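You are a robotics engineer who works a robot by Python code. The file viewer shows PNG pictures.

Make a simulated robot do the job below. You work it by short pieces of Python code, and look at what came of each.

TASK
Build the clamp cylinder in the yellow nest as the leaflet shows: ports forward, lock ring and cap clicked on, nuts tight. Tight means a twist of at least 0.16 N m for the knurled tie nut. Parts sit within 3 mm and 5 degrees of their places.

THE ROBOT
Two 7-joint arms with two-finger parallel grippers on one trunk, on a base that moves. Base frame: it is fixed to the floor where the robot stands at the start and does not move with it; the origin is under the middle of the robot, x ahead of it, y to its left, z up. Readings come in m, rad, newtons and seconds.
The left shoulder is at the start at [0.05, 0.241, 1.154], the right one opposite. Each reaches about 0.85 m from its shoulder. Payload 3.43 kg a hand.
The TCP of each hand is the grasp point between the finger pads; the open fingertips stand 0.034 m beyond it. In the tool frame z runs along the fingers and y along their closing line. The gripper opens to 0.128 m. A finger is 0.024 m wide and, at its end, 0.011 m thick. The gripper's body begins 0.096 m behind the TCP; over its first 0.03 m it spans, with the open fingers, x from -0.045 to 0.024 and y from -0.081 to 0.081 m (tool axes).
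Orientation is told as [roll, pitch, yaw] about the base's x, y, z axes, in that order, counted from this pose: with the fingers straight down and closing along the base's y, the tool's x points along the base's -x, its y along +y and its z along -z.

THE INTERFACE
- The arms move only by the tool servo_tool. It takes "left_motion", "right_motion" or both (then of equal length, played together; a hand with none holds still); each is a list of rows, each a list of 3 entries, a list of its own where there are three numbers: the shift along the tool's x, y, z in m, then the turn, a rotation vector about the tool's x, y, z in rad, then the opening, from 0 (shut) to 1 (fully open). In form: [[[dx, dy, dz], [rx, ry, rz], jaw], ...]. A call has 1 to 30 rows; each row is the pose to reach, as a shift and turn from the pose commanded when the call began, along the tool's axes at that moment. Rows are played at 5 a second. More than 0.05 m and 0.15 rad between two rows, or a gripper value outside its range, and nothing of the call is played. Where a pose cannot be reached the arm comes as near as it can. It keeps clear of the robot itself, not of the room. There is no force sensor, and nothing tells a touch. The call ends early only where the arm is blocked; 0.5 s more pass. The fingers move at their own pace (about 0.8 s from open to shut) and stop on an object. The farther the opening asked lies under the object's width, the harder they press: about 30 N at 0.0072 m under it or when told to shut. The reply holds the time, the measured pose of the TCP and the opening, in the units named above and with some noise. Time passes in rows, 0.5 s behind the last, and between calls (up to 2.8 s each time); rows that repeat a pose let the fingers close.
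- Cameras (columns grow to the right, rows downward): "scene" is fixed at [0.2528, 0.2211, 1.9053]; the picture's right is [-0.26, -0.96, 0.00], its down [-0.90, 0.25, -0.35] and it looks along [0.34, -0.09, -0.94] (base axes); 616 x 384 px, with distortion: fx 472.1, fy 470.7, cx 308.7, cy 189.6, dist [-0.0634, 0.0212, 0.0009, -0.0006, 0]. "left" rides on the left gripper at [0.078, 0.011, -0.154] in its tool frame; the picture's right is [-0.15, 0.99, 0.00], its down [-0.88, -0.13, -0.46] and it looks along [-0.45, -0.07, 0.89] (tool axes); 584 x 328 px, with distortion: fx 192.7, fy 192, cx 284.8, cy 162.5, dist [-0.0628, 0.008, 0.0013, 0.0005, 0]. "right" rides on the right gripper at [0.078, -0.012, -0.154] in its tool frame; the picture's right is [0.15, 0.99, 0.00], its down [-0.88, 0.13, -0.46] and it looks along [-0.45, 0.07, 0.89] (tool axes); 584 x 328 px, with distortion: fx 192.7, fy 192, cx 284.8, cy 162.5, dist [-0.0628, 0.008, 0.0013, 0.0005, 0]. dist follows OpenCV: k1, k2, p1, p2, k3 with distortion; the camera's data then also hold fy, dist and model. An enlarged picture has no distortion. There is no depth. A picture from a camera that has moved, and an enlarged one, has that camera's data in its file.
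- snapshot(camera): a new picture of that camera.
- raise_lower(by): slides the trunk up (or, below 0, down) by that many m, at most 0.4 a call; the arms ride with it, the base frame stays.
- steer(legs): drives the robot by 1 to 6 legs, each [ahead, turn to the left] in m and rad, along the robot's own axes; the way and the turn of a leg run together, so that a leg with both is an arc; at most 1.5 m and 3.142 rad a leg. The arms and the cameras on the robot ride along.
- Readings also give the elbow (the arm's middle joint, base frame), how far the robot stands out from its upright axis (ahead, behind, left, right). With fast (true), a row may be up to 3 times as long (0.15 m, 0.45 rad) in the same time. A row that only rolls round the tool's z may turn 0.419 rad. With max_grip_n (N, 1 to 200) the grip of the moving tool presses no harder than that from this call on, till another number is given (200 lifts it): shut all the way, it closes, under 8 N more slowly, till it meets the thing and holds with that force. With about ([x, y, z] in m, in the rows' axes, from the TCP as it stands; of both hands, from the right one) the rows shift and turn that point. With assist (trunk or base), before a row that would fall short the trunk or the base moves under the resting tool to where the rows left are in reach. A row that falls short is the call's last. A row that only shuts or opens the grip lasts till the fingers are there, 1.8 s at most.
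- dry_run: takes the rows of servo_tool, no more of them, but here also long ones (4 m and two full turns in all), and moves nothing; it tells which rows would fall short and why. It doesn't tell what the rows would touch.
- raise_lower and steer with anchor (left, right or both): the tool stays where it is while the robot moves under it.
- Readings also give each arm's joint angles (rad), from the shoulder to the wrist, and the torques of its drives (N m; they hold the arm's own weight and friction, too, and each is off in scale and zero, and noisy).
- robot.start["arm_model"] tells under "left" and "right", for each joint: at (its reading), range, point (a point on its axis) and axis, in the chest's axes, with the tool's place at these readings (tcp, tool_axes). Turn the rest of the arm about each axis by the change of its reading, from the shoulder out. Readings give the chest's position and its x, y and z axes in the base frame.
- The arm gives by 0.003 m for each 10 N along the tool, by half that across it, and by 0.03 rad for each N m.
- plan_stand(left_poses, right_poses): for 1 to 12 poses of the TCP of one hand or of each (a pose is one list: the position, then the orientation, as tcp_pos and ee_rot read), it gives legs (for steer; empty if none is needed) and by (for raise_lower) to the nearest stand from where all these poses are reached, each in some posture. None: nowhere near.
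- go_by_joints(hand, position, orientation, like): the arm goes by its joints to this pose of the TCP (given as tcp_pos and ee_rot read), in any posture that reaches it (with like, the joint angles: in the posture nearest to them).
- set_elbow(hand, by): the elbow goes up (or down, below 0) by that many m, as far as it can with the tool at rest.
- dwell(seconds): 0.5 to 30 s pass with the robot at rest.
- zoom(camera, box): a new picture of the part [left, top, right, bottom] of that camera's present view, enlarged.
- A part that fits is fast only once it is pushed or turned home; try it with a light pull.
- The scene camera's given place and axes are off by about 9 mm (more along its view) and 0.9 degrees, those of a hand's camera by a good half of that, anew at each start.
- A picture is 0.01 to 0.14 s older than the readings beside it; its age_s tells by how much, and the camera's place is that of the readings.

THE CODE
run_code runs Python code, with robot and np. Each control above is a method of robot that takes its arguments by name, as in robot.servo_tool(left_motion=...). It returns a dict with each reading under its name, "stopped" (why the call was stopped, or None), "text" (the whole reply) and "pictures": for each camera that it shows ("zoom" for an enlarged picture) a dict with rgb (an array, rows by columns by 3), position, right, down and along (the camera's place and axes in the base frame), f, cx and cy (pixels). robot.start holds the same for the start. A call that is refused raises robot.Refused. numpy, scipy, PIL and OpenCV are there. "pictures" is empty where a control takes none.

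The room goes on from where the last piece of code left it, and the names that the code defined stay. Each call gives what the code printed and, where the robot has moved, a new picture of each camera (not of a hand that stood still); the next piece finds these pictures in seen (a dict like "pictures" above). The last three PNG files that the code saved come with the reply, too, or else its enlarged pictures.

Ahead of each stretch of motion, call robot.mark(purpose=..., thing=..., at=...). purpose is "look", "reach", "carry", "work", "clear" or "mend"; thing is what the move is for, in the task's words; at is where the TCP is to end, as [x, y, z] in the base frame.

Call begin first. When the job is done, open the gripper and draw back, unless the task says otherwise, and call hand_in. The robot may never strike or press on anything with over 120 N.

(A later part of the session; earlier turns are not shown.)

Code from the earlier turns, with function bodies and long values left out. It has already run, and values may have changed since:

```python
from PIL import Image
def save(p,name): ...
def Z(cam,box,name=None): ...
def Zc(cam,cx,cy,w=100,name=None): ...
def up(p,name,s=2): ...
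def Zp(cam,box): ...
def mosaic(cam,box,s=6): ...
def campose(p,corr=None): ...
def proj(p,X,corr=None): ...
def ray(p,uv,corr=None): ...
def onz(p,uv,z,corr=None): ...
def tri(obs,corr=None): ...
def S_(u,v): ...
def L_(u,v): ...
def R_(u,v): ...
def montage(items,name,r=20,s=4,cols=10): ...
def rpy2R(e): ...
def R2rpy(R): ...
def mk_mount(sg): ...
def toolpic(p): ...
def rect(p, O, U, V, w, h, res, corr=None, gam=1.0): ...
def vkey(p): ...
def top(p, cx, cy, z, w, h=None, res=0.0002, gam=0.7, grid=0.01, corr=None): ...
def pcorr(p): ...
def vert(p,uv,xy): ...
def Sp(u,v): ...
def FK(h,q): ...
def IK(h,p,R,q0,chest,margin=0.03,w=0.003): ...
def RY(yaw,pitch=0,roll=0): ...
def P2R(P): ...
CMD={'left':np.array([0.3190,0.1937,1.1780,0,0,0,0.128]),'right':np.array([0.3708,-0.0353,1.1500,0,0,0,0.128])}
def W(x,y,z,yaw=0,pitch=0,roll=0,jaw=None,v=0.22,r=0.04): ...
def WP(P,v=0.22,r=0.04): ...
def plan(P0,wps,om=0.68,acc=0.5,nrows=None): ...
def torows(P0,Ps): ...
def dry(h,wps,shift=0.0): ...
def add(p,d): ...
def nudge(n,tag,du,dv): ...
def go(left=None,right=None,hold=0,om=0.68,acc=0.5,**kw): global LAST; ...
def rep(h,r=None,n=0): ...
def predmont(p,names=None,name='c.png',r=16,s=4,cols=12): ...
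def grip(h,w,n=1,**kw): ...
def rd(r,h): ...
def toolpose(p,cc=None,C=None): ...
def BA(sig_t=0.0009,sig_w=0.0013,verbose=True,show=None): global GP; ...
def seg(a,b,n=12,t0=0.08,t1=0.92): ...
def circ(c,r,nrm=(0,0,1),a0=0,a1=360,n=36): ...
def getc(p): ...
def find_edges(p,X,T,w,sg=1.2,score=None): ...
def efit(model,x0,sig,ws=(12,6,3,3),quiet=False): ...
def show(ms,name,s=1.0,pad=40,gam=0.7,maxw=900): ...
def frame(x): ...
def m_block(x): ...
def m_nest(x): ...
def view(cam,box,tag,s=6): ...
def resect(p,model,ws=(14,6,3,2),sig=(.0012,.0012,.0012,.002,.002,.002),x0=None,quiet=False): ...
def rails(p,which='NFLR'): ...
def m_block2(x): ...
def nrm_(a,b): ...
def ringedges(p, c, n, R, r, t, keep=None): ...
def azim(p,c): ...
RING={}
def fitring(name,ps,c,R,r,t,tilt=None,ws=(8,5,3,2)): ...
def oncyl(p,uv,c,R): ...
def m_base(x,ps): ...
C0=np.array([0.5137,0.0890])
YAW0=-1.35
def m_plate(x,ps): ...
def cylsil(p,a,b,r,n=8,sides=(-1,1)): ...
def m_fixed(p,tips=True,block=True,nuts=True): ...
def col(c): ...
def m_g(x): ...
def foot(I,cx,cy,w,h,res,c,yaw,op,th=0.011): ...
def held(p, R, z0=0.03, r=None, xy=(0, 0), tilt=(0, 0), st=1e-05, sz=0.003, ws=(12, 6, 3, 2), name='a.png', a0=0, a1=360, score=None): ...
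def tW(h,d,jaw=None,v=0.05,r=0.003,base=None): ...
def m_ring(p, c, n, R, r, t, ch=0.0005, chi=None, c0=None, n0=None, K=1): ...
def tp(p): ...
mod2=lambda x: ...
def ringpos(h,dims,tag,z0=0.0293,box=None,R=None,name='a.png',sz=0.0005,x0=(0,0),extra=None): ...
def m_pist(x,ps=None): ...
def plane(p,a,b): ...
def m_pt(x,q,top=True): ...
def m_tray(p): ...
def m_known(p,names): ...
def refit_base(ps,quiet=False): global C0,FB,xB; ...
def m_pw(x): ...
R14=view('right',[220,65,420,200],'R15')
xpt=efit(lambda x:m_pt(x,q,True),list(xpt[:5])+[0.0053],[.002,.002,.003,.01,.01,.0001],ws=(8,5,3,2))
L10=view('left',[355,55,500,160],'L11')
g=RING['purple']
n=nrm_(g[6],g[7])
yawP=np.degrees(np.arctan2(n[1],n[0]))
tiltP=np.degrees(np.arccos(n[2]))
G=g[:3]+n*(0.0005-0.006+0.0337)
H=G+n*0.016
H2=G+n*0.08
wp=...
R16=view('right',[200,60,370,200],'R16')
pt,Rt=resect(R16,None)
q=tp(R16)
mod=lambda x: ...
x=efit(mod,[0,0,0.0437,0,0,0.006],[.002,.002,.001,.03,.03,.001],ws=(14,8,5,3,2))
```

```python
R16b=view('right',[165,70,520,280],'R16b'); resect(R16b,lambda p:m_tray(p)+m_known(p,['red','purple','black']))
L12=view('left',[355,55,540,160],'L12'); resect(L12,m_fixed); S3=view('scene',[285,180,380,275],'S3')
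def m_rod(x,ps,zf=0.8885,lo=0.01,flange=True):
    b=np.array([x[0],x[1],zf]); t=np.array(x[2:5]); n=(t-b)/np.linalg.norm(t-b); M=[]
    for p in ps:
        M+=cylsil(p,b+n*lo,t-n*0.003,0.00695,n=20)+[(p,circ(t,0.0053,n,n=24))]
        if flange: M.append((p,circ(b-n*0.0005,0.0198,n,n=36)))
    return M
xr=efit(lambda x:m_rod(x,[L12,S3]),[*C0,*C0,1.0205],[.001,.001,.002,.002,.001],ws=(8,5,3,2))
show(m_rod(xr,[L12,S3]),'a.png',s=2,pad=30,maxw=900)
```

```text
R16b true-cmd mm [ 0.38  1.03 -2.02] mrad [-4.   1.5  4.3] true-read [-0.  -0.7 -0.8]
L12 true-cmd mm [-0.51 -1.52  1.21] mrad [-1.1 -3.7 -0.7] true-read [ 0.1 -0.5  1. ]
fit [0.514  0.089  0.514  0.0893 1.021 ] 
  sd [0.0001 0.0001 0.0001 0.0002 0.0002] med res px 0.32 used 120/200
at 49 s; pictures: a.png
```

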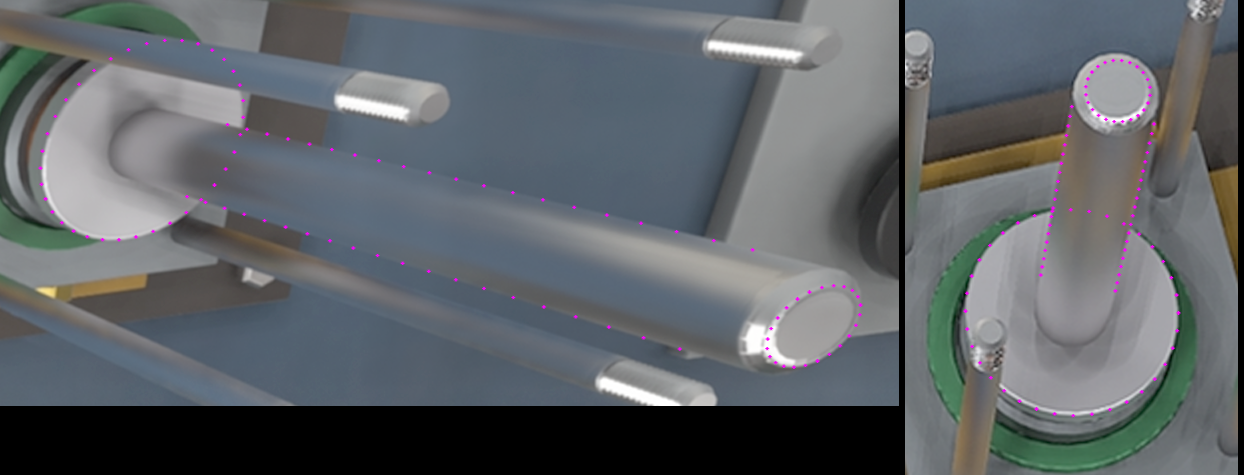

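```python
TIP=np.array([0.5139,0.0892,1.021])
r=go(right=[tW('right',[-0.0006,0,0.0127],v=0.04)])
r=grip('right',0.029)
robot.mark(purpose='carry',thing='purple ring onto the piston rod',at=[0.5139,0.0892,0.926])
P=CMD['right']; Y90=YAW0-90
r=go(right=[tW('right',[0,0,-0.012],v=0.06),W(P[0],P[1]-0.003,0.97,yawP,6,r=0.06),W(0.52,-0.02,1.085,Y90-3,0,r=0.05),W(0.5136,0.0887,1.085,Y90,0,r=0.015),W(0.5136,0.0887,1.0615,Y90,0,v=0.08)])
DP=(0.0197,0.0073,0.006,0.0005,0.0007)
def ringpos(h,dims,tag,z0,box=None,name='a.png',sz=0.001,x0=(0,0),st=0.05,ref=None):
    p=view(h,box or [195,45,390,225],tag); pt,Rt=resect(p,m_fixed); q=tp(p)
    mod2=lambda x:m_ring(q,x[:3],-nrm_(x[3],x[4]),*dims,c0=(0,0,z0),n0=(0,0,-1))
    x=efit(mod2,[x0[0],x0[1],z0,0,0],[.002,.002,sz,st,st],ws=(10,6,3,2)); X=pt+Rt@x[:3]; print('ring top',X,'off mm',np.round(1e3*(X[:2]-(TIP if ref is None else ref)[:2]),2),'tilt',np.round(np.degrees(x[3:]),1))
    M=mod2(x)
    if name: show(M+[(q,circ(Rt.T@(TIP-pt),0.005,n=16))],name,s=2,pad=60,maxw=600)
    return p,x,X
R17,x,X=ringpos('right',DP,'R17',0.030)
show(m_fixed(R17,nuts=False),'b.png',s=1,maxw=900)
```

```text
t=50.4 rows=2 right cmd [ 0.5318 -0.1562  0.8857] [-100.5   11.3    0. ] err mm [ 0.8  0.1 -0.2] mrad [-4. -0.  5.] open 0.0496 
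   q [1.913, 0.829, -2.098, 2.114, -1.468, 1.031, -0.197] tau [11.51, -0.67, 5.39, -0.06, 0.08, -0.25, -0.08] chest [0.1432, 0.0008, 1.1522]
t=51.2 rows=1 right cmd [ 0.5318 -0.1562  0.8857] [-100.5   11.3    0. ] err mm [ 0.6  0.1 -0.3] mrad [-2.  0. -4.] open 0.0374 
   q [1.915, 0.829, -2.1, 2.115, -1.47, 1.03, -0.185] tau [12.02, -1.33, 5.61, -0.5, 0.19, -0.27, -0.06] chest [0.1432, 0.0008, 1.1522]
t=53.9 rows=12 right cmd [0.5136 0.0887 1.0615] [-91.4   0.    0. ] err mm [-0.1 -0.9 -3.1] mrad [ 4.  5. -7.] open 0.0374 
   q [2.157, -0.047, -1.756, 1.471, -0.958, 1.445, -0.119] tau [13.2, 4.41, 5.45, -3.0, 0.05, -0.12, -0.06] chest [0.1438, -0.0005, 1.1537]
R17 true-cmd mm [-1.24 -1.53 -2.08] mrad [ 3.6  4.3 -5.4] true-read [-1.1 -0.6  1. ]
fit [ 0.0004 -0.      0.0297 -0.0146  0.0031] 
  sd [0.0002 0.0001 0.0006 0.0175 0.015 ] med res px 0.24 used 47/94
ring top [0.5122 0.0877 1.0297] off mm [-1.7  -1.54] tilt [-0.8  0.2]
at 54 s; pictures: scene, right, a.png, b.png
```

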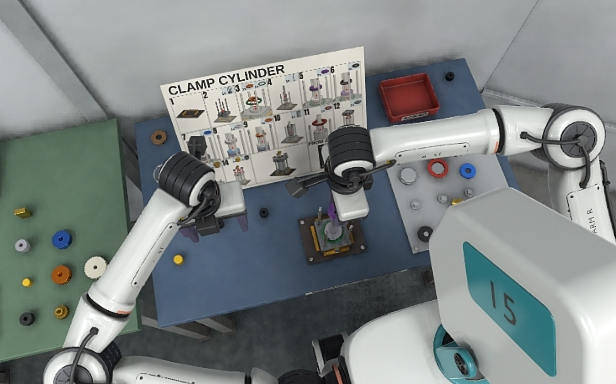

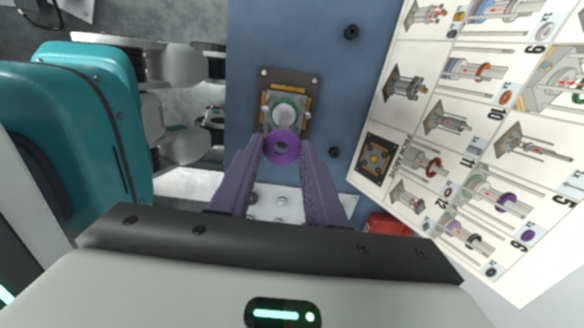

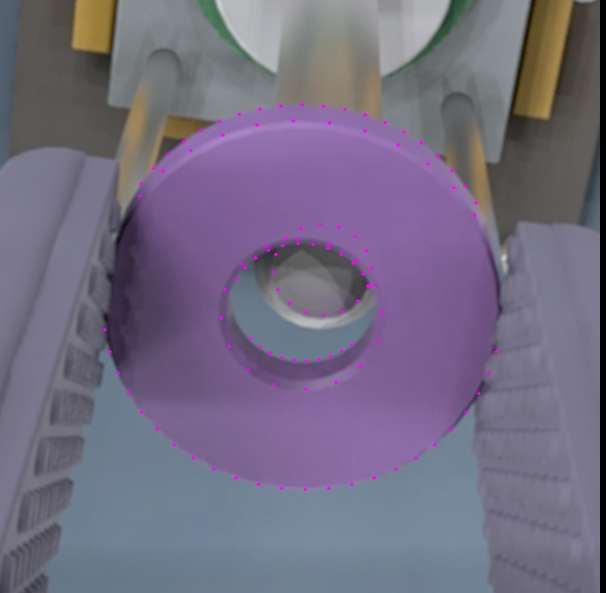

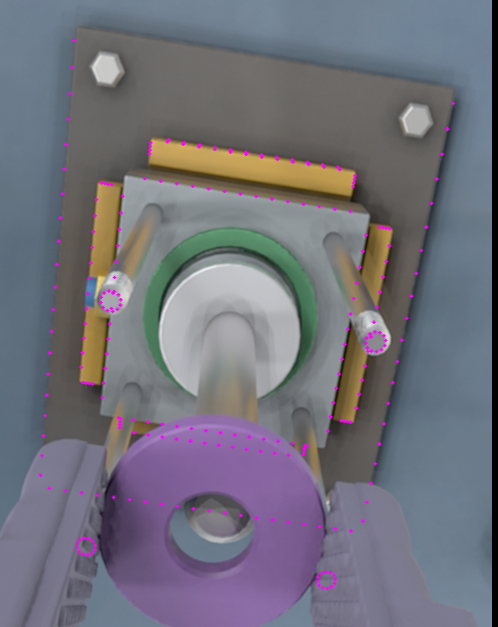

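```python
r=go(right=[W(0.5150,0.0900,1.0608,Y90,0,v=0.015,r=0.001),W(0.5150,0.0900,1.045,Y90,0,v=0.025)])
R18,x,X=ringpos('right',DP,'R18',0.0297,x0=(0.0004,0))
```

```text
t=55.2 rows=4 right cmd [0.515 0.09  1.045] [-91.4   0.    0. ] err mm [ 0.9 -0.3  0.9] mrad [ 4.  5. -7.] open 0.0374 
   q [2.133, -0.054, -1.773, 1.477, -0.979, 1.419, -0.115] tau [13.28, 3.58, 4.99, -3.19, 0.11, -0.03, -0.04] chest [0.1437, -0.0004, 1.1537]
R18 true-cmd mm [ 0.55 -1.38  0.08] mrad [ 3.8  3.5 -5.4] true-read [-0.3 -1.1 -0.8]
fit [ 0.0004  0.      0.0296 -0.009   0.0076] 
  sd [0.0002 0.0001 0.0006 0.0173 0.0134] med res px 0.16 used 49/94
ring top [0.5155 0.0892 1.0155] off mm [ 1.58 -0.04] tilt [-0.5  0.4]
at 55 s; pictures: scene, right, a.png
```

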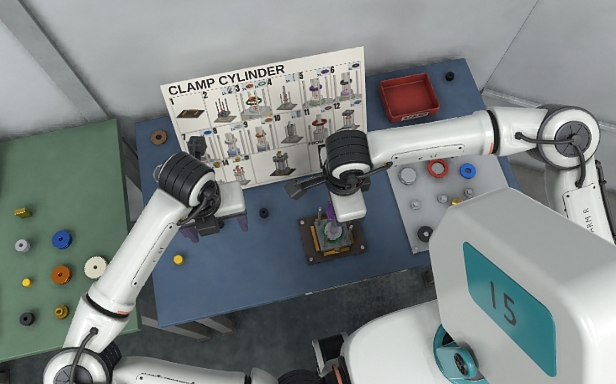

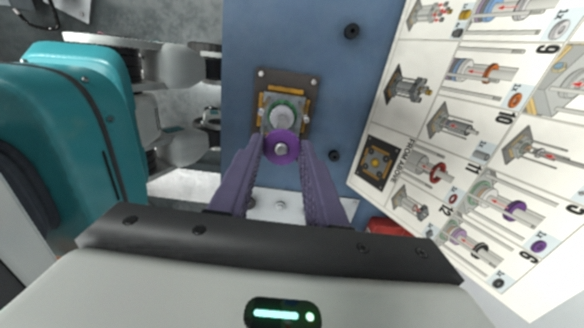

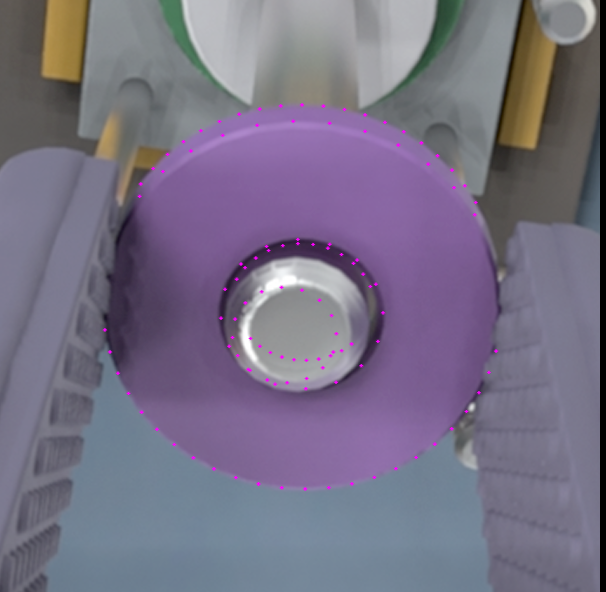

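```python
r=go(right=[W(0.5133,0.0897,1.036,Y90,0,v=0.04,r=0.003),W(0.5133,0.0893,0.945,Y90,0,v=0.09,r=0.003),W(0.5133,0.0893,0.9265,Y90,0,v=0.04)])
R19,x,X=ringpos('right',DP,'R19',0.0297,x0=(0.0004,0))
L13=view('left',[355,55,540,160],'L13'); Image.fromarray((255*(L13['rgb']/255.)**0.7).astype(np.uint8)).save('b.png')
```

```text
t=57.4 rows=9 right cmd [0.5133 0.0893 0.9265] [-91.4   0.    0. ] err mm [-0.1  0.2 -0.4] mrad [ 4.  3. -7.] open 0.0374 
   q [1.974, -0.101, -1.946, 1.573, -1.134, 1.183, -0.031] tau [13.18, 2.42, 5.35, -2.48, 0.09, -0.15, -0.08] chest [0.1437, -0.0004, 1.1536]
R19 true-cmd mm [ 0.03 -0.37 -0.41] mrad [ 4.7  2.7 -6. ] true-read [ 0.1 -0.6 -0. ]
fit [ 0.0012  0.0001  0.029   0.0122 -0.0172] 
  sd [0.0002 0.0001 0.0006 0.0224 0.0206] med res px 0.33 used 35/94
ring top [0.5133 0.0903 0.8971] off mm [-0.56  1.05] tilt [ 0.7 -1. ]
at 57 s; pictures: scene, right, a.png, b.png
```

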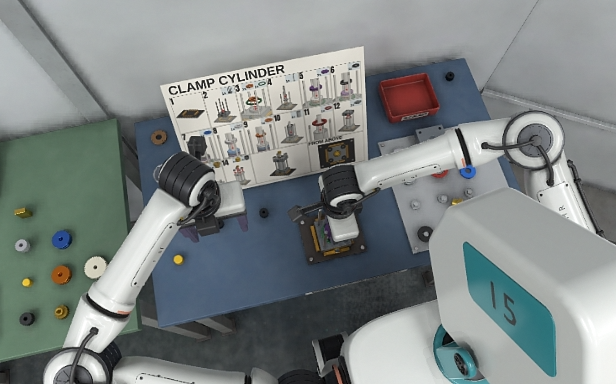

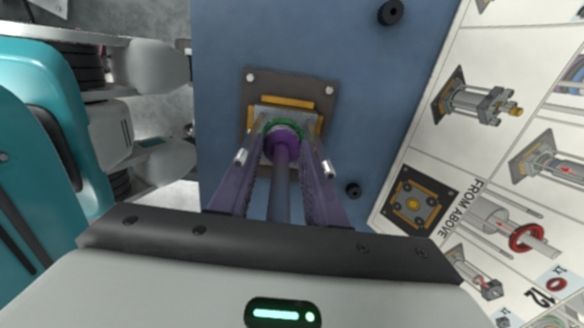

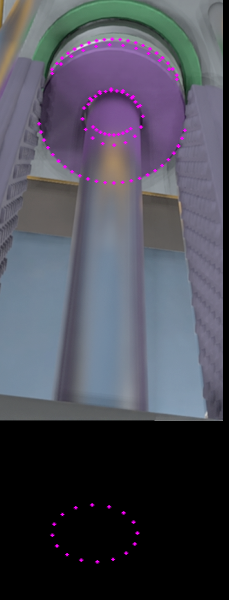

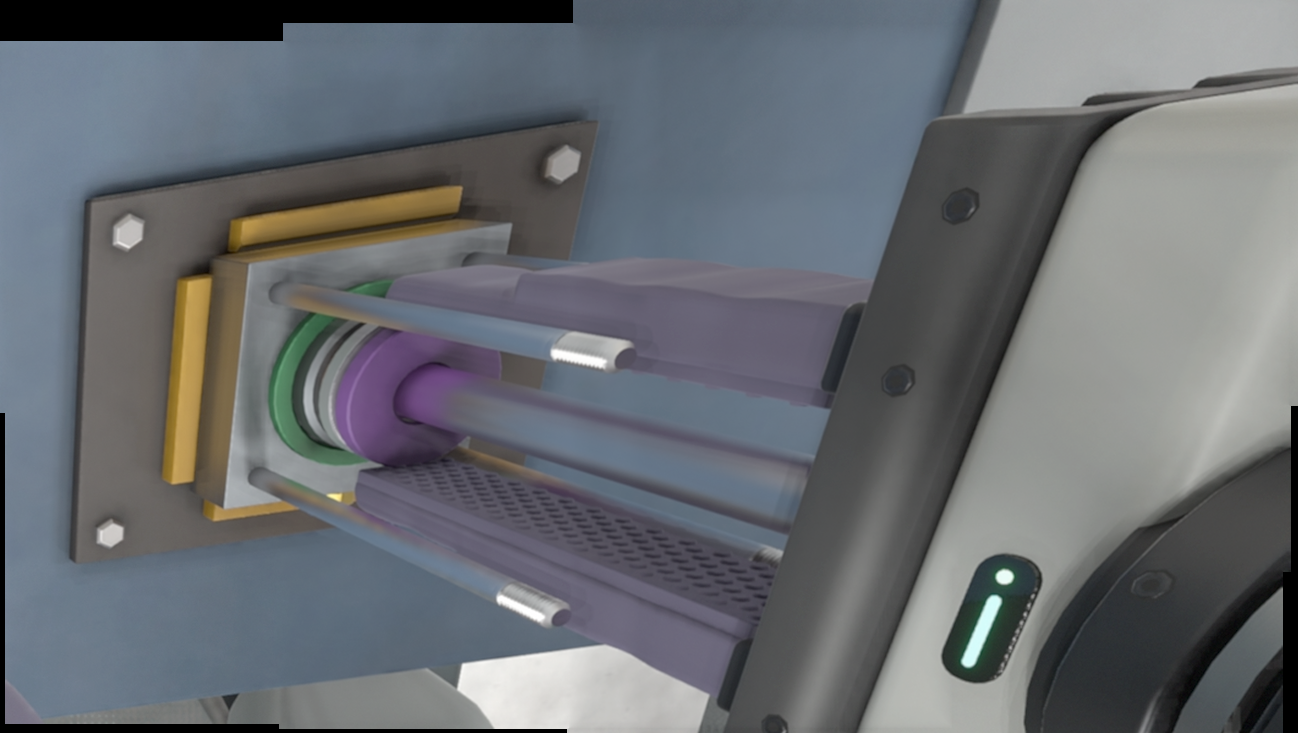

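```python
robot.mark(purpose='clear',thing='purple ring',at=[0.5133,0.0893,1.08])
r=grip('right',0.048)
robot.mark(purpose='reach',thing='black ring',at=[0.4592,-0.120,0.8875])
wp=[W(0.5133,0.0893,1.09,Y90,r=0.025),W(0.475,-0.07,1.06,Y90+10,r=0.08),W(0.4590,-0.120,0.97,Y90+15,r=0.04),W(0.4590,-0.120,0.92,Y90+15,v=0.15,r=0.005),W(0.4590,-0.120,0.903,Y90+15,v=0.05)]
print(robot.dry_run(right_motion=torows(CMD['right'],plan(CMD['right'],wp)))['text'])
r=go(right=wp)
R20=view('right',[200,60,370,200],'R20'); pt,Rt=resect(R20,lambda p:m_tray(p)+m_known(p,['black'])); q=tp(R20)
mod=lambda x:m_ring(q,x[:3],(0,0,-1),0.019,0.0073,x[3],0.0005,0.0007,c0=(0,0,0.045),n0=(0,0,-1))
x=efit(mod,[*(Rt.T@(np.array([0.4592,-0.120,0.8577])-pt)),0.005],[.002,.002,.001,.001],ws=(10,5,3,2)); print(pt+Rt@x[:3])
show(mod(x),'a.png',s=2,pad=100,maxw=700)
```

```text
t=58.1 rows=1 right cmd [0.5133 0.0893 0.9265] [-91.4   0.    0. ] err mm [ 0.   0.3 -0.8] mrad [3. 3. 4.] open 0.0474 
   q [1.972, -0.101, -1.946, 1.571, -1.136, 1.183, -0.042] tau [13.4, 3.5, 5.52, -2.12, 0.09, -0.02, -0.05] chest [0.1437, -0.0004, 1.1536]
every row is in reach
t=61.4 rows=15 right cmd [ 0.459 -0.12   0.903] [-76.4   0.    0. ] err mm [-1.3  1.4 -0.6] mrad [-2. -1. -0.] open 0.0474 
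   q [1.951, 0.593, -2.018, 2.279, -1.473, 1.201, -0.209] tau [11.1, -0.83, 4.86, -0.57, 0.02, -0.09, -0.04] chest [0.1436, 0.0005, 1.1554]
R20 true-cmd mm [-0.99  0.07 -1.15] mrad [-1.  -0.9 -0.6] true-read [ 0.3 -1.3 -0.6]
fit [-0.0006  0.0011  0.0445  0.0049] 
  sd [0.0002 0.0001 0.0005 0.0004] med res px 0.22 used 51/94
[ 0.4593 -0.1203  0.8574]
at 61 s; pictures: scene, right, a.png
```

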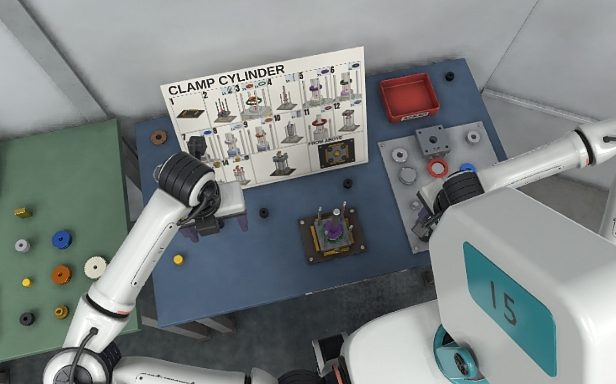

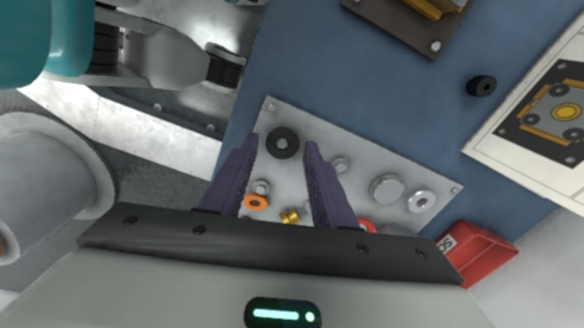

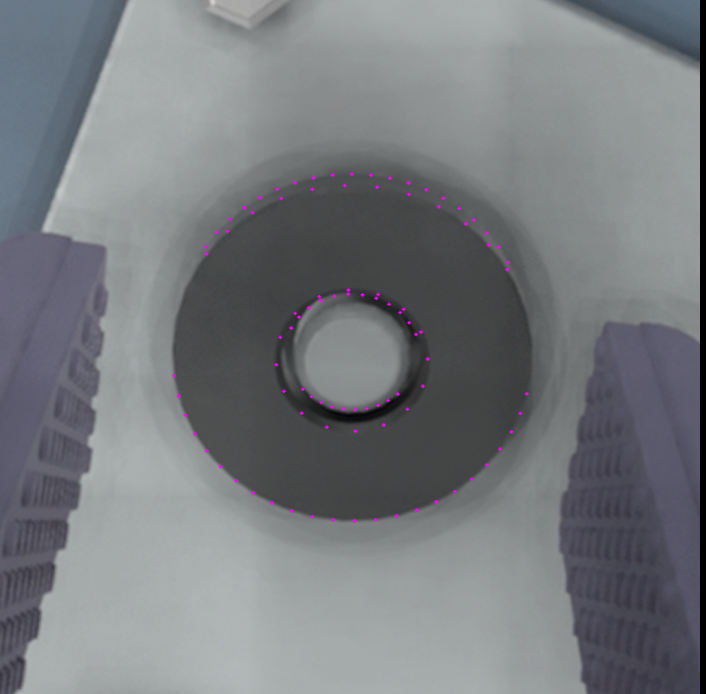

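```python
def nestcheck(dims,ztop,tag,name='b.png'):
    global TIP
    L=view('left',[355,55,540,160],'L'+tag); resect(L,lambda p:m_fixed(p,tips=False,block=False),quiet=True); S=view('scene',[285,180,380,275],'S'+tag)
    xb=refit_base([L,S],quiet=True); print('base',xb)
    mod=lambda x:[m for p in(L,S) for i,m in enumerate(m_ring(p,x[:3],(0,0,1),*dims,c0=(*C0,ztop))) if i in(0,1,5)]
    x=efit(mod,[*C0,ztop],[.001,.001,.002],ws=(6,4,3,2),quiet=True); print('top ring',x)
    xr=efit(lambda x:m_rod(x,[L,S],lo=0.04,flange=False),[*C0,*C0,1.021],[.0005,.0005,.002,.002,.0003],ws=(8,5,3,2),quiet=True); print('rod',xr)
    show(mod(x)+m_rod(xr,[L,S],lo=0.04,flange=False),name,s=1.6,pad=50,maxw=800)
    return L,S,x,xr
L,S,x,xr=nestcheck(DP,0.8945,'14')
r=go(right=[tW('right',[-0.0004,0.0005,0.0153],v=0.04)])
r=grip('right',0.028)
robot.mark(purpose='carry',thing='black ring onto the piston rod',at=[0.5139,0.0892,0.93])
P=CMD['right']
r=go(right=[W(P[0],P[1],0.90,Y90+15,v=0.05),W(P[0],P[1],1.0,Y90+15,r=0.06),W(0.485,-0.02,1.09,Y90+5,0,r=0.05),W(0.5134,0.0896,1.09,Y90,0,r=0.012),W(0.5134,0.0896,1.0605,Y90,0,v=0.05)])
DK=(0.019,0.0073,0.005,0.0005,0.0007)
R21,x,X=ringpos('right',DK,'R21',0.0297)
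```

```text
base [ 0.5137  0.0893 -0.0231]
top ring [0.5137 0.09   0.8945]
rod [0.5137 0.0894 0.5139 0.0901 1.0209]
t=62.3 rows=3 right cmd [ 0.4596 -0.1203  0.8877] [-76.4   0.    0. ] err mm [ 1.  -0.3  0.2] mrad [-2. -1. -0.] open 0.0474 
   q [1.936, 0.579, -2.056, 2.271, -1.508, 1.168, -0.204] tau [12.04, -0.48, 5.16, -0.63, 0.09, -0.06, -0.06] chest [0.1429, 0.0002, 1.153]
t=63.1 rows=1 right cmd [ 0.4596 -0.1203  0.8877] [-76.4   0.    0. ] err mm [ 1.  -0.2  0.2] mrad [-2. -1. -0.] open 0.0361 
   q [1.936, 0.579, -2.056, 2.271, -1.508, 1.168, -0.204] tau [11.64, -0.87, 5.03, -0.47, 0.12, 0.0, -0.06] chest [0.1429, 0.0002, 1.153]
t=66.9 rows=13 right cmd [0.5134 0.0896 1.0605] [-91.4   0.    0. ] err mm [-2.4  1.2  0.7] mrad [0. 1. 0.] open 0.0357 
   q [2.159, -0.059, -1.752, 1.459, -0.96, 1.45, -0.12] tau [13.14, 3.76, 5.22, -3.15, 0.06, -0.09, -0.05] chest [0.1429, 0.0002, 1.1533]
R21 true-cmd mm [-1.03  0.6  -0.26] mrad [ 0.3 -0.1 -0.8] true-read [ 1.4 -0.6 -1. ]
fit [ 0.0001 -0.0001  0.0295 -0.0177 -0.0015] 
  sd [0.0002 0.0001 0.0006 0.0163 0.0156] med res px 0.21 used 53/94
ring top [0.5123 0.0903 1.0307] off mm [-1.59  1.15] tilt [-1.  -0.1]
at 67 s; pictures: scene, right, b.png, a.png
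```

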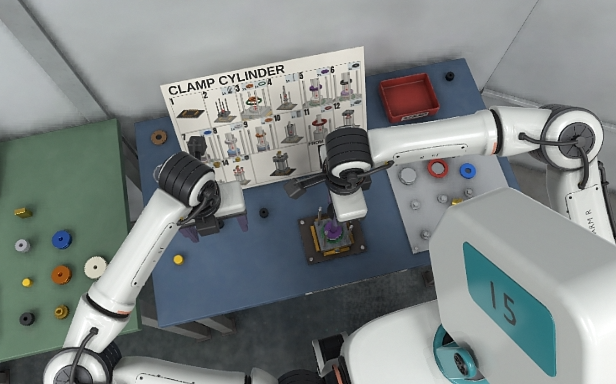

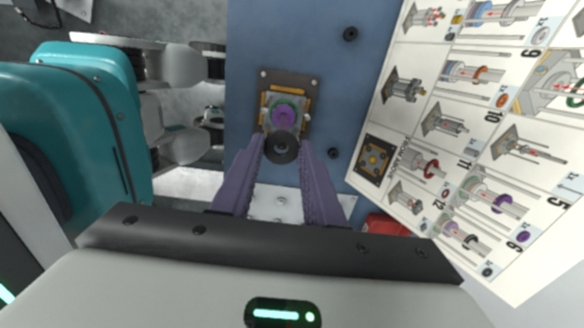

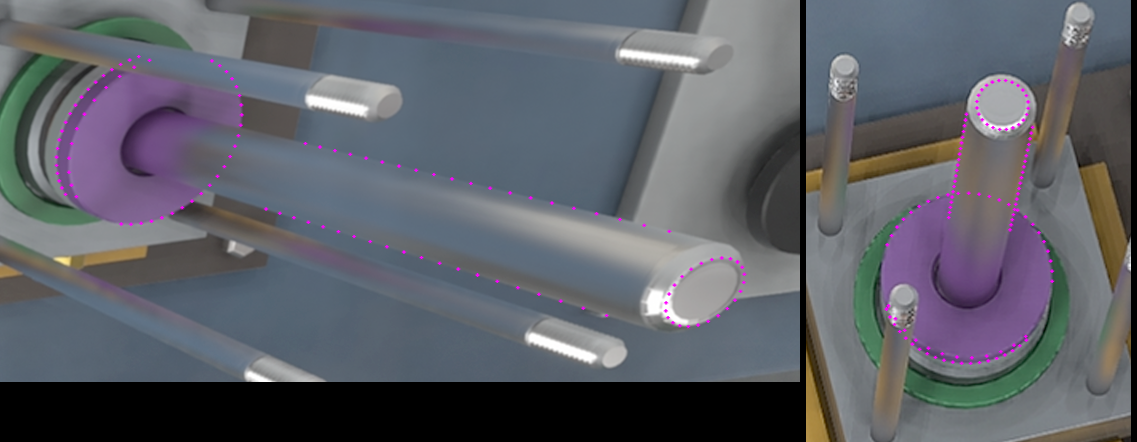

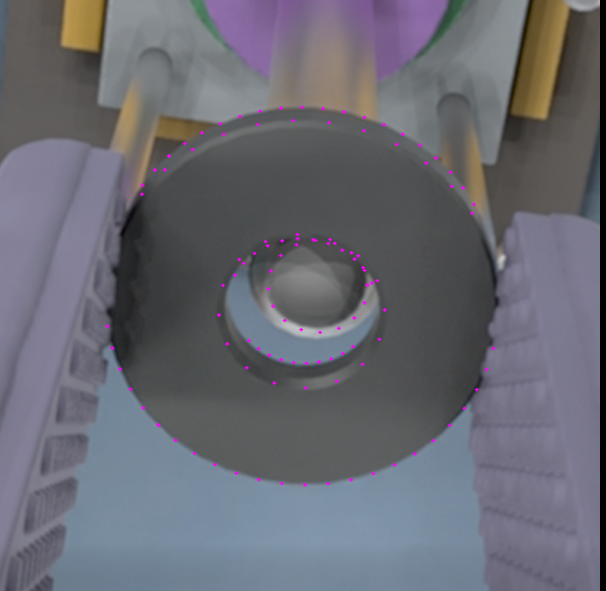

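```python
TIP=np.array([0.5139,0.0898,1.021])
r=go(right=[W(0.5139,0.0895,1.058,Y90,0,v=0.015,r=0.001),W(0.5139,0.0895,1.046,Y90,0,v=0.025)])
R22,x,X=ringpos('right',DK,'R22',0.0295,x0=(0.0001,0))
```

```text
t=68.0 rows=4 right cmd [0.5139 0.0895 1.046 ] [-91.4   0.    0. ] err mm [-1.  -0.1  0.2] mrad [-0. -1.  0.] open 0.0357 
   q [2.138, -0.058, -1.77, 1.482, -0.979, 1.421, -0.11] tau [12.98, 3.88, 5.08, -3.18, 0.08, -0.11, -0.03] chest [0.1429, 0.0002, 1.1533]
R22 true-cmd mm [-1.17  0.04 -0.2 ] mrad [ 0.4 -0.4 -0.5] true-read [-0.2  0.1 -0.4]
fit [ 0.0001 -0.0001  0.0297 -0.0137  0.0019] 
  sd [0.0002 0.0001 0.0006 0.0171 0.0143] med res px 0.15 used 49/94
ring top [0.5127 0.0897 1.0161] off mm [-1.23 -0.14] tilt [-0.8  0.1]
at 68 s; pictures: scene, right, a.png
```

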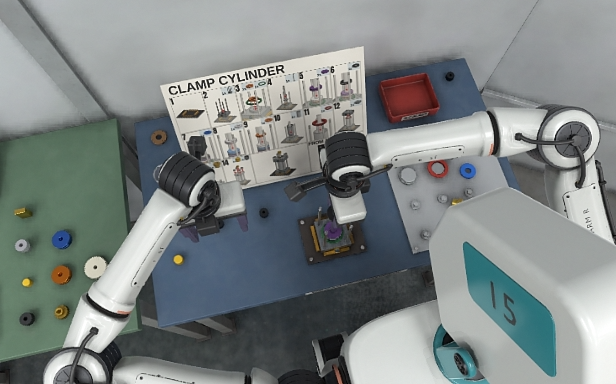

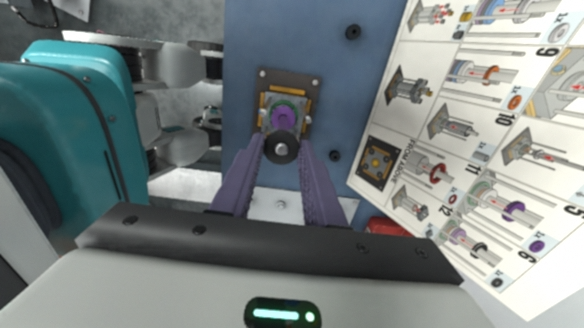

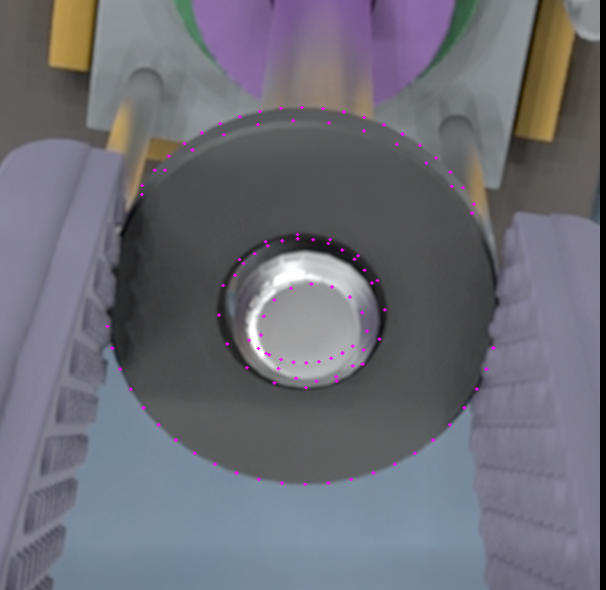

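```python
r=go(right=[W(0.5143,0.0894,1.036,Y90,0,v=0.04,r=0.003),W(0.5142,0.0892,0.945,Y90,0,v=0.10,r=0.003),W(0.5142,0.0892,0.9297,Y90,0,v=0.035)])
R23,x,X=ringpos('right',DK,'R23',0.0295,x0=(0.0001,0),name=None)
assert X[2]<0.903
robot.mark(purpose='clear',thing='black ring',at=[0.5142,0.0892,1.08])
r=grip('right',0.048)
robot.mark(purpose='reach',thing='blue ring',at=[0.5853,-0.2762,0.8815])
r=go(right=[W(0.5142,0.0892,1.09,Y90,r=0.025),W(0.54,-0.06,1.07,Y90+3,r=0.08),W(0.5851,-0.2762,0.97,Y90+8,jaw=0.049,r=0.05),W(0.5851,-0.2762,0.915,Y90+8,v=0.15,r=0.005),W(0.5851,-0.2762,0.897,Y90+8,v=0.05)])
R24=view('right',[200,30,400,200],'R24'); RING['blue']=np.array([0.5853,-0.2762,0.8521,0.0197,0.0072,0.005,0,0]); pt,Rt=resect(R24,lambda p:m_tray(p)+m_known(p,['red','blue'])); q=tp(R24)
mod=lambda x:m_ring(q,x[:3],(0,0,-1),0.0197,0.0073,x[3],0.0005,0.0007,c0=(0,0,0.045),n0=(0,0,-1))
x=efit(mod,[*(Rt.T@(np.array([0.5853,-0.2762,0.8524])-pt)),0.006],[.002,.002,.001,.001],ws=(10,5,3,2)); print(pt+Rt@x[:3])
show(mod(x),'a.png',s=2,pad=100,maxw=700)
L,S,x_,xr=nestcheck(DK,0.8995,'15')
```

```text
t=70.1 rows=9 right cmd [0.5142 0.0892 0.9297] [-91.4   0.    0. ] err mm [-1.9 -0.5  0.4] mrad [-0. -1.  0.] open 0.0357 
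   q [1.983, -0.099, -1.939, 1.576, -1.133, 1.192, -0.033] tau [13.19, 2.88, 5.69, -1.42, 0.21, -0.07, -0.02] chest [0.143, 0.0003, 1.1527]
R23 true-cmd mm [-1.44 -0.51  0.28] mrad [ 1.7 -0.7 -1.5] true-read [ 0.5 -0.  -0.1]
fit [ 0.0012 -0.0002  0.029  -0.0005 -0.0676] 
  sd [0.0003 0.0001 0.0007 0.0253 0.0201] med res px 0.22 used 27/94
ring top [0.5127 0.09   0.901 ] off mm [-1.25  0.16] tilt [-0.  -3.9]
t=71.1 rows=1 right cmd [0.5142 0.0892 0.9297] [-91.4   0.    0. ] err mm [-2.  -0.5  0.4] mrad [-0. -1.  0.] open 0.048 
   q [1.983, -0.099, -1.939, 1.576, -1.133, 1.192, -0.033] tau [13.39, 3.09, 5.4, -2.06, 0.11, 0.0, -0.09] chest [0.1429, 0.0002, 1.1527]
t=75.2 rows=18 right cmd [ 0.5851 -0.2762  0.897 ] [-83.4   0.    0. ] err mm [-1.4  1.4 -0.3] mrad [ 0. -2. -6.] open 0.048 
   q [1.918, 0.948, -2.08, 1.883, -1.443, 1.299, -0.817] tau [12.63, -2.13, 6.25, -0.98, 0.15, -0.05, -0.12] chest [0.1429, 0.0002, 1.1533]
R24 true-cmd mm [-1.34  0.33 -0.5 ] mrad [ 0.5 -0.7 -6.9] true-read [ 0.1 -1.1 -0.2]
fit [-0.0007  0.0015  0.0443  0.006 ] 
  sd [0.0002 0.0001 0.0004 0.0003] med res px 0.14 used 54/94
[ 0.5853 -0.2764  0.8522]
base [ 0.5137  0.0893 -0.0238]
top ring [0.513  0.0895 0.8993]
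rod [0.5135 0.0893 0.5134 0.0897 1.0209]
at 75 s; pictures: scene, right, a.png, b.png
```

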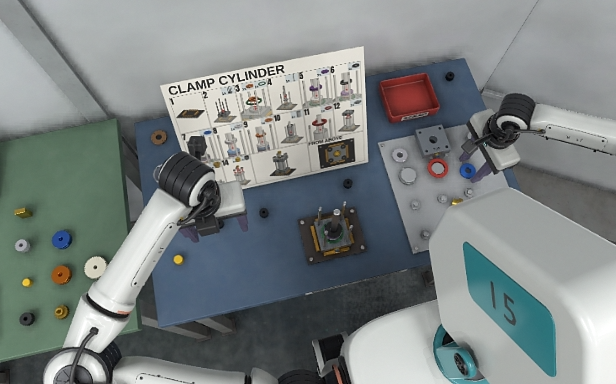

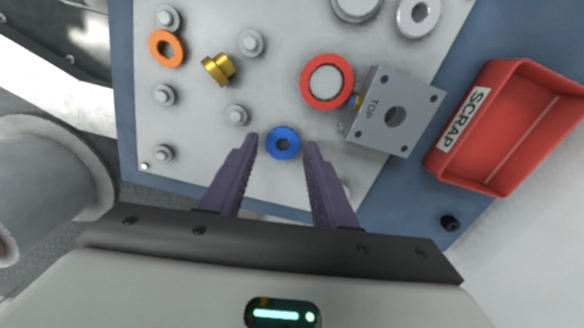

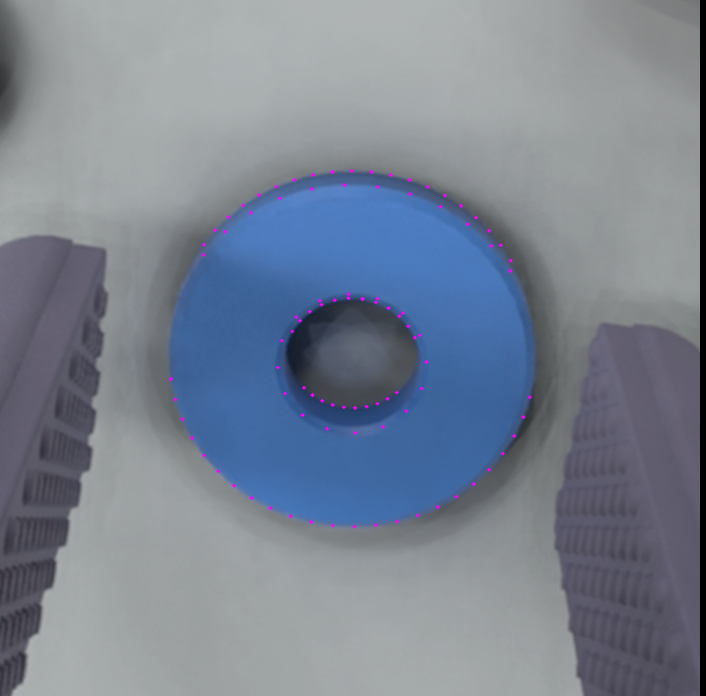

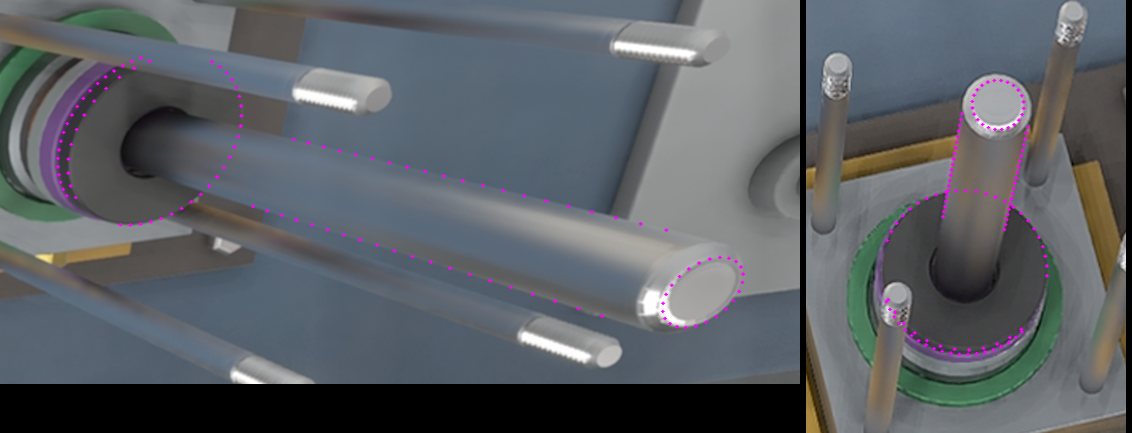

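```python
TIP=np.array([0.5135,0.0896,1.021])
r=go(right=[tW('right',[-0.0004,0.0011,0.0150],v=0.04)])
r=grip('right',0.029)
robot.mark(purpose='carry',thing='blue ring onto the piston rod',at=[0.5137,0.0893,0.9345])
P=CMD['right']
r=go(right=[W(P[0],P[1],0.97,Y90+8,r=0.06),W(0.535,-0.04,1.09,Y90+3,0,r=0.06),W(0.5145,0.0895,1.09,Y90,0,r=0.012),W(0.5145,0.0895,1.0605,Y90,0,v=0.05)])
R25,x,X=ringpos('right',DP,'R25',0.0292)
```

```text
t=76.2 rows=3 right cmd [ 0.5862 -0.2765  0.882 ] [-83.4   0.    0. ] err mm [-0.8  0.6 -1.5] mrad [ 0. -2. -6.] open 0.048 
   q [1.885, 0.942, -2.089, 1.871, -1.468, 1.269, -0.815] tau [12.73, -2.68, 6.08, -1.08, 0.09, -0.1, -0.02] chest [0.1429, 0.0002, 1.1533]
t=76.9 rows=1 right cmd [ 0.5862 -0.2765  0.882 ] [-83.4   0.    0. ] err mm [-0.8  0.6 -1.6] mrad [ 0. -2.  4.] open 0.0379 
   q [1.883, 0.942, -2.089, 1.871, -1.47, 1.269, -0.824] tau [12.62, -1.97, 6.05, -0.66, 0.11, -0.03, -0.01] chest [0.1429, 0.0002, 1.1533]
t=80.3 rows=15 right cmd [0.5145 0.0895 1.0605] [-91.4   0.    0. ] err mm [-0.5  0.3  0.1] mrad [1. 1. 2.] open 0.0379 
   q [2.162, -0.059, -1.763, 1.457, -0.949, 1.443, -0.133] tau [12.06, 4.47, 4.82, -2.71, 0.07, -0.08, -0.03] chest [0.1443, 0.0001, 1.1546]
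R25 true-cmd mm [-1.26  0.44 -0.15] mrad [2.6 2.  2.7] true-read [-0.8  0.1 -0.3]
fit [ 0.0002 -0.      0.0286  0.0039 -0.0051] 
  sd [0.0002 0.0001 0.0006 0.0145 0.0124] med res px 0.15 used 57/94
ring top [0.5131 0.0902 1.0318] off mm [-0.36  0.61] tilt [ 0.2 -0.3]
at 80 s; pictures: scene, right, a.png
```

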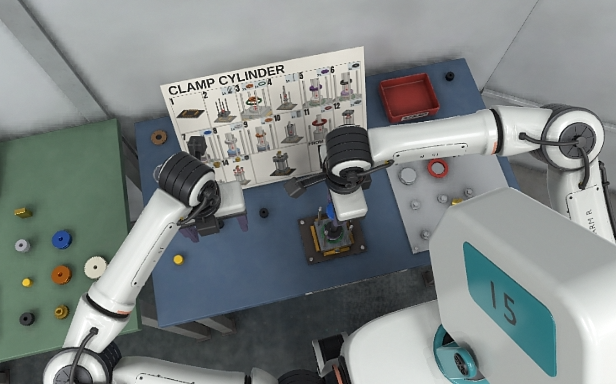

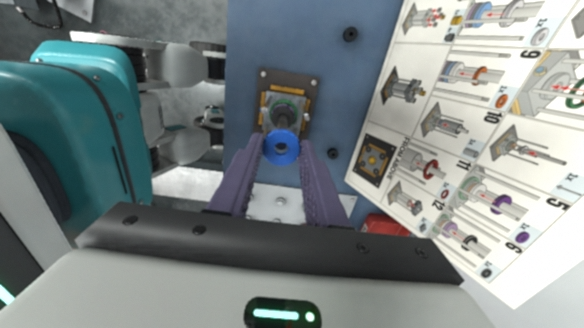

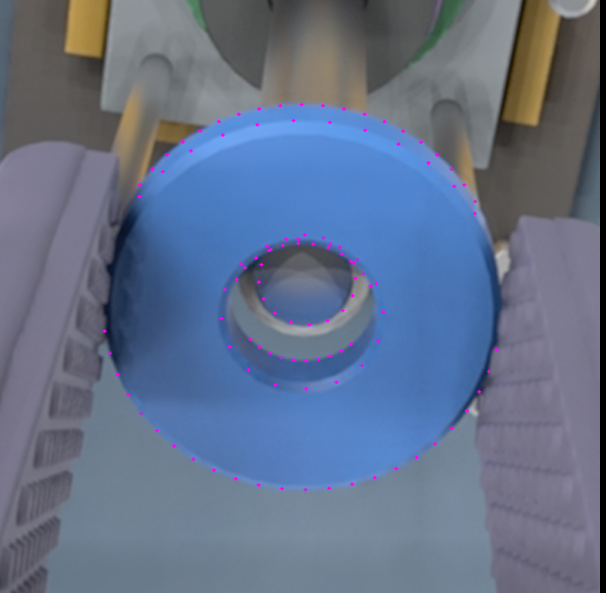

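```python
r=go(right=[W(0.5148,0.0892,1.057,Y90,0,v=0.02,r=0.001),W(0.5148,0.0892,1.046,Y90,0,v=0.025,r=0.003),W(0.5148,0.0891,0.95,Y90,0,v=0.10,r=0.003),W(0.5148,0.0891,0.9346,Y90,0,v=0.035)])
R26,x,X=ringpos('right',DP,'R26',0.0286,x0=(0.0002,0),name=None)
show(m_ring(tp(R26),x[:3],(0,0,-1),*DP),'a.png',s=1.6,pad=120)
```

```text
t=83.0 rows=11 right cmd [0.5148 0.0891 0.9346] [-91.4   0.    0. ] err mm [-1.7  0.8  0.7] mrad [1. 1. 2.] open 0.0379 
   q [1.997, -0.103, -1.944, 1.566, -1.108, 1.19, -0.052] tau [13.98, 3.45, 5.12, -2.31, 0.02, -0.1, 0.04] chest [0.1432, -0.001, 1.1537]
R26 true-cmd mm [-0.93  0.31 -0.35] mrad [2.9 2.9 2.2] true-read [ 0.8 -0.5 -1.1]
fit [ 0.0003 -0.0001  0.0285 -0.0021 -0.0081] 
  sd [0.0002 0.0001 0.0006 0.0195 0.0227] med res px 0.12 used 40/94
ring top [0.5137 0.0898 0.9057] off mm [0.22 0.15] tilt [-0.1 -0.5]
at 83 s; pictures: scene, right, a.png
```

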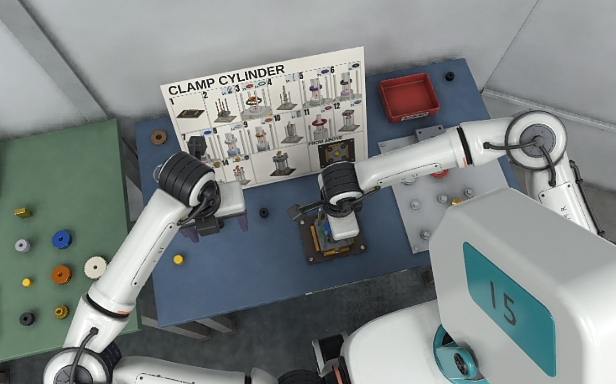

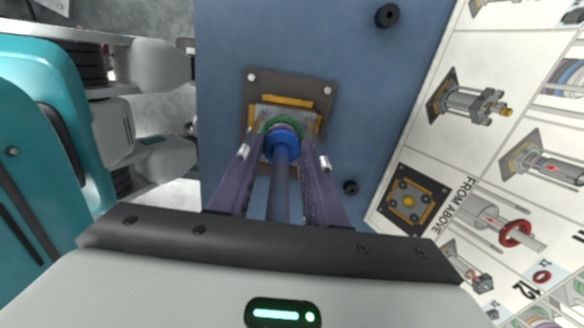

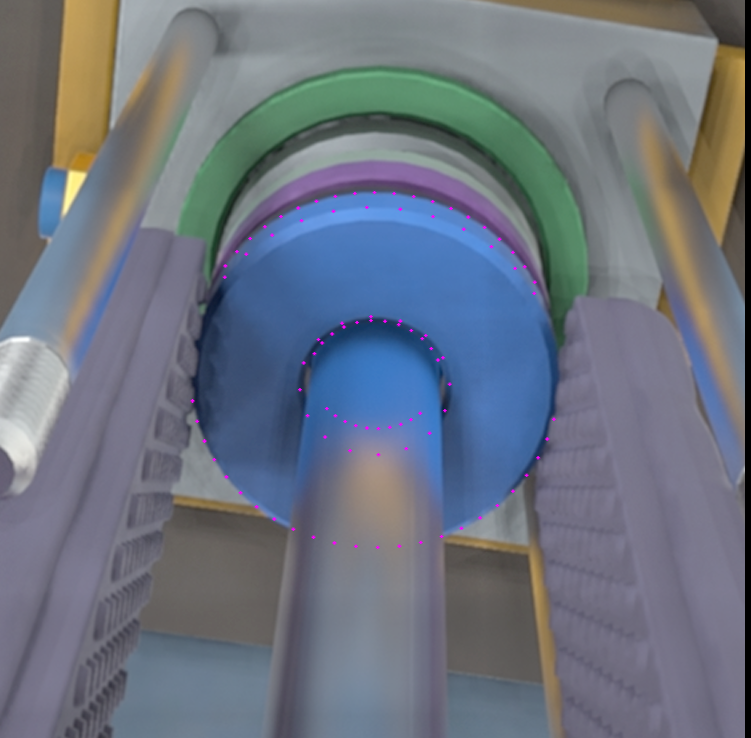

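```python
robot.mark(purpose='clear',thing='blue ring',at=[0.5148,0.0891,1.08])
r=grip('right',0.048)
robot.mark(purpose='reach',thing='lock ring',at=[0.6659,-0.1263,0.882])
r=go(right=[W(0.5148,0.0891,1.09,Y90,r=0.025),W(0.59,-0.08,1.08,-50,r=0.08),W(0.6668,-0.1263,0.97,-12,jaw=0.047,r=0.05),W(0.6668,-0.1263,0.915,-12,v=0.15,r=0.005),W(0.6668,-0.1263,0.899,-12,v=0.05)])
R27=view('right',[150,30,400,200],'R27'); pt,Rt=resect(R27,lambda p:m_tray(p)+m_known(p,['red'])); q=tp(R27)
mod=lambda x:m_ring(q,x[:3],(0,0,-1),0.019,0.0072,x[3],x[4],x[5],c0=(0,0,0.045),n0=(0,0,-1))
x=efit(mod,[*(Rt.T@(np.array([0.6659,-0.1263,0.8549])-pt)),0.0085,0.0013,0.001],[.002,.002,.001,.001,.0003,.0003],ws=(6,4,3,2)); print(pt+Rt@x[:3])
show(mod(x),'a.png',s=3,pad=60,maxw=900)
L,S,x_,xr=nestcheck(DP,0.9053,'16')
```

```text
t=84.0 rows=1 right cmd [0.5148 0.0891 0.9346] [-91.4   0.    0. ] err mm [-1.2  0.7  0.8] mrad [1. 1. 2.] open 0.0478 
   q [1.997, -0.103, -1.944, 1.566, -1.11, 1.19, -0.054] tau [13.83, 2.38, 5.27, -2.57, 0.11, 0.0, -0.08] chest [0.1432, -0.001, 1.1537]
t=88.0 rows=18 right cmd [ 0.6668 -0.1263  0.899 ] [-12.   0.   0.] err mm [-1.3 -1.9  1.6] mrad [-2. -2. -1.] open 0.0478 
   q [1.712, 0.447, -1.841, 1.436, -1.415, 1.384, -1.974] tau [16.35, 0.22, 6.14, -0.58, 0.11, 0.0, -0.05] chest [0.1433, -0.001, 1.1532]
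R27 true-cmd mm [-0.42 -1.93  0.02] mrad [-2.3 -0.5  0.5] true-read [ 0.9 -0.  -1.6]
fit [0.0009 0.0017 0.0434 0.0085 0.0012 0.001 ] 
  sd [0.0003 0.0001 0.0007 0.0003 0.0002 0.0001] med res px 0.13 used 67/94
[ 0.6658 -0.1264  0.8556]
base [ 0.5137  0.0893 -0.024 ]
top ring [0.5143 0.09   0.9059]
rod [0.5139 0.0895 0.5141 0.0901 1.021 ]
at 88 s; pictures: scene, right, a.png, b.png
```

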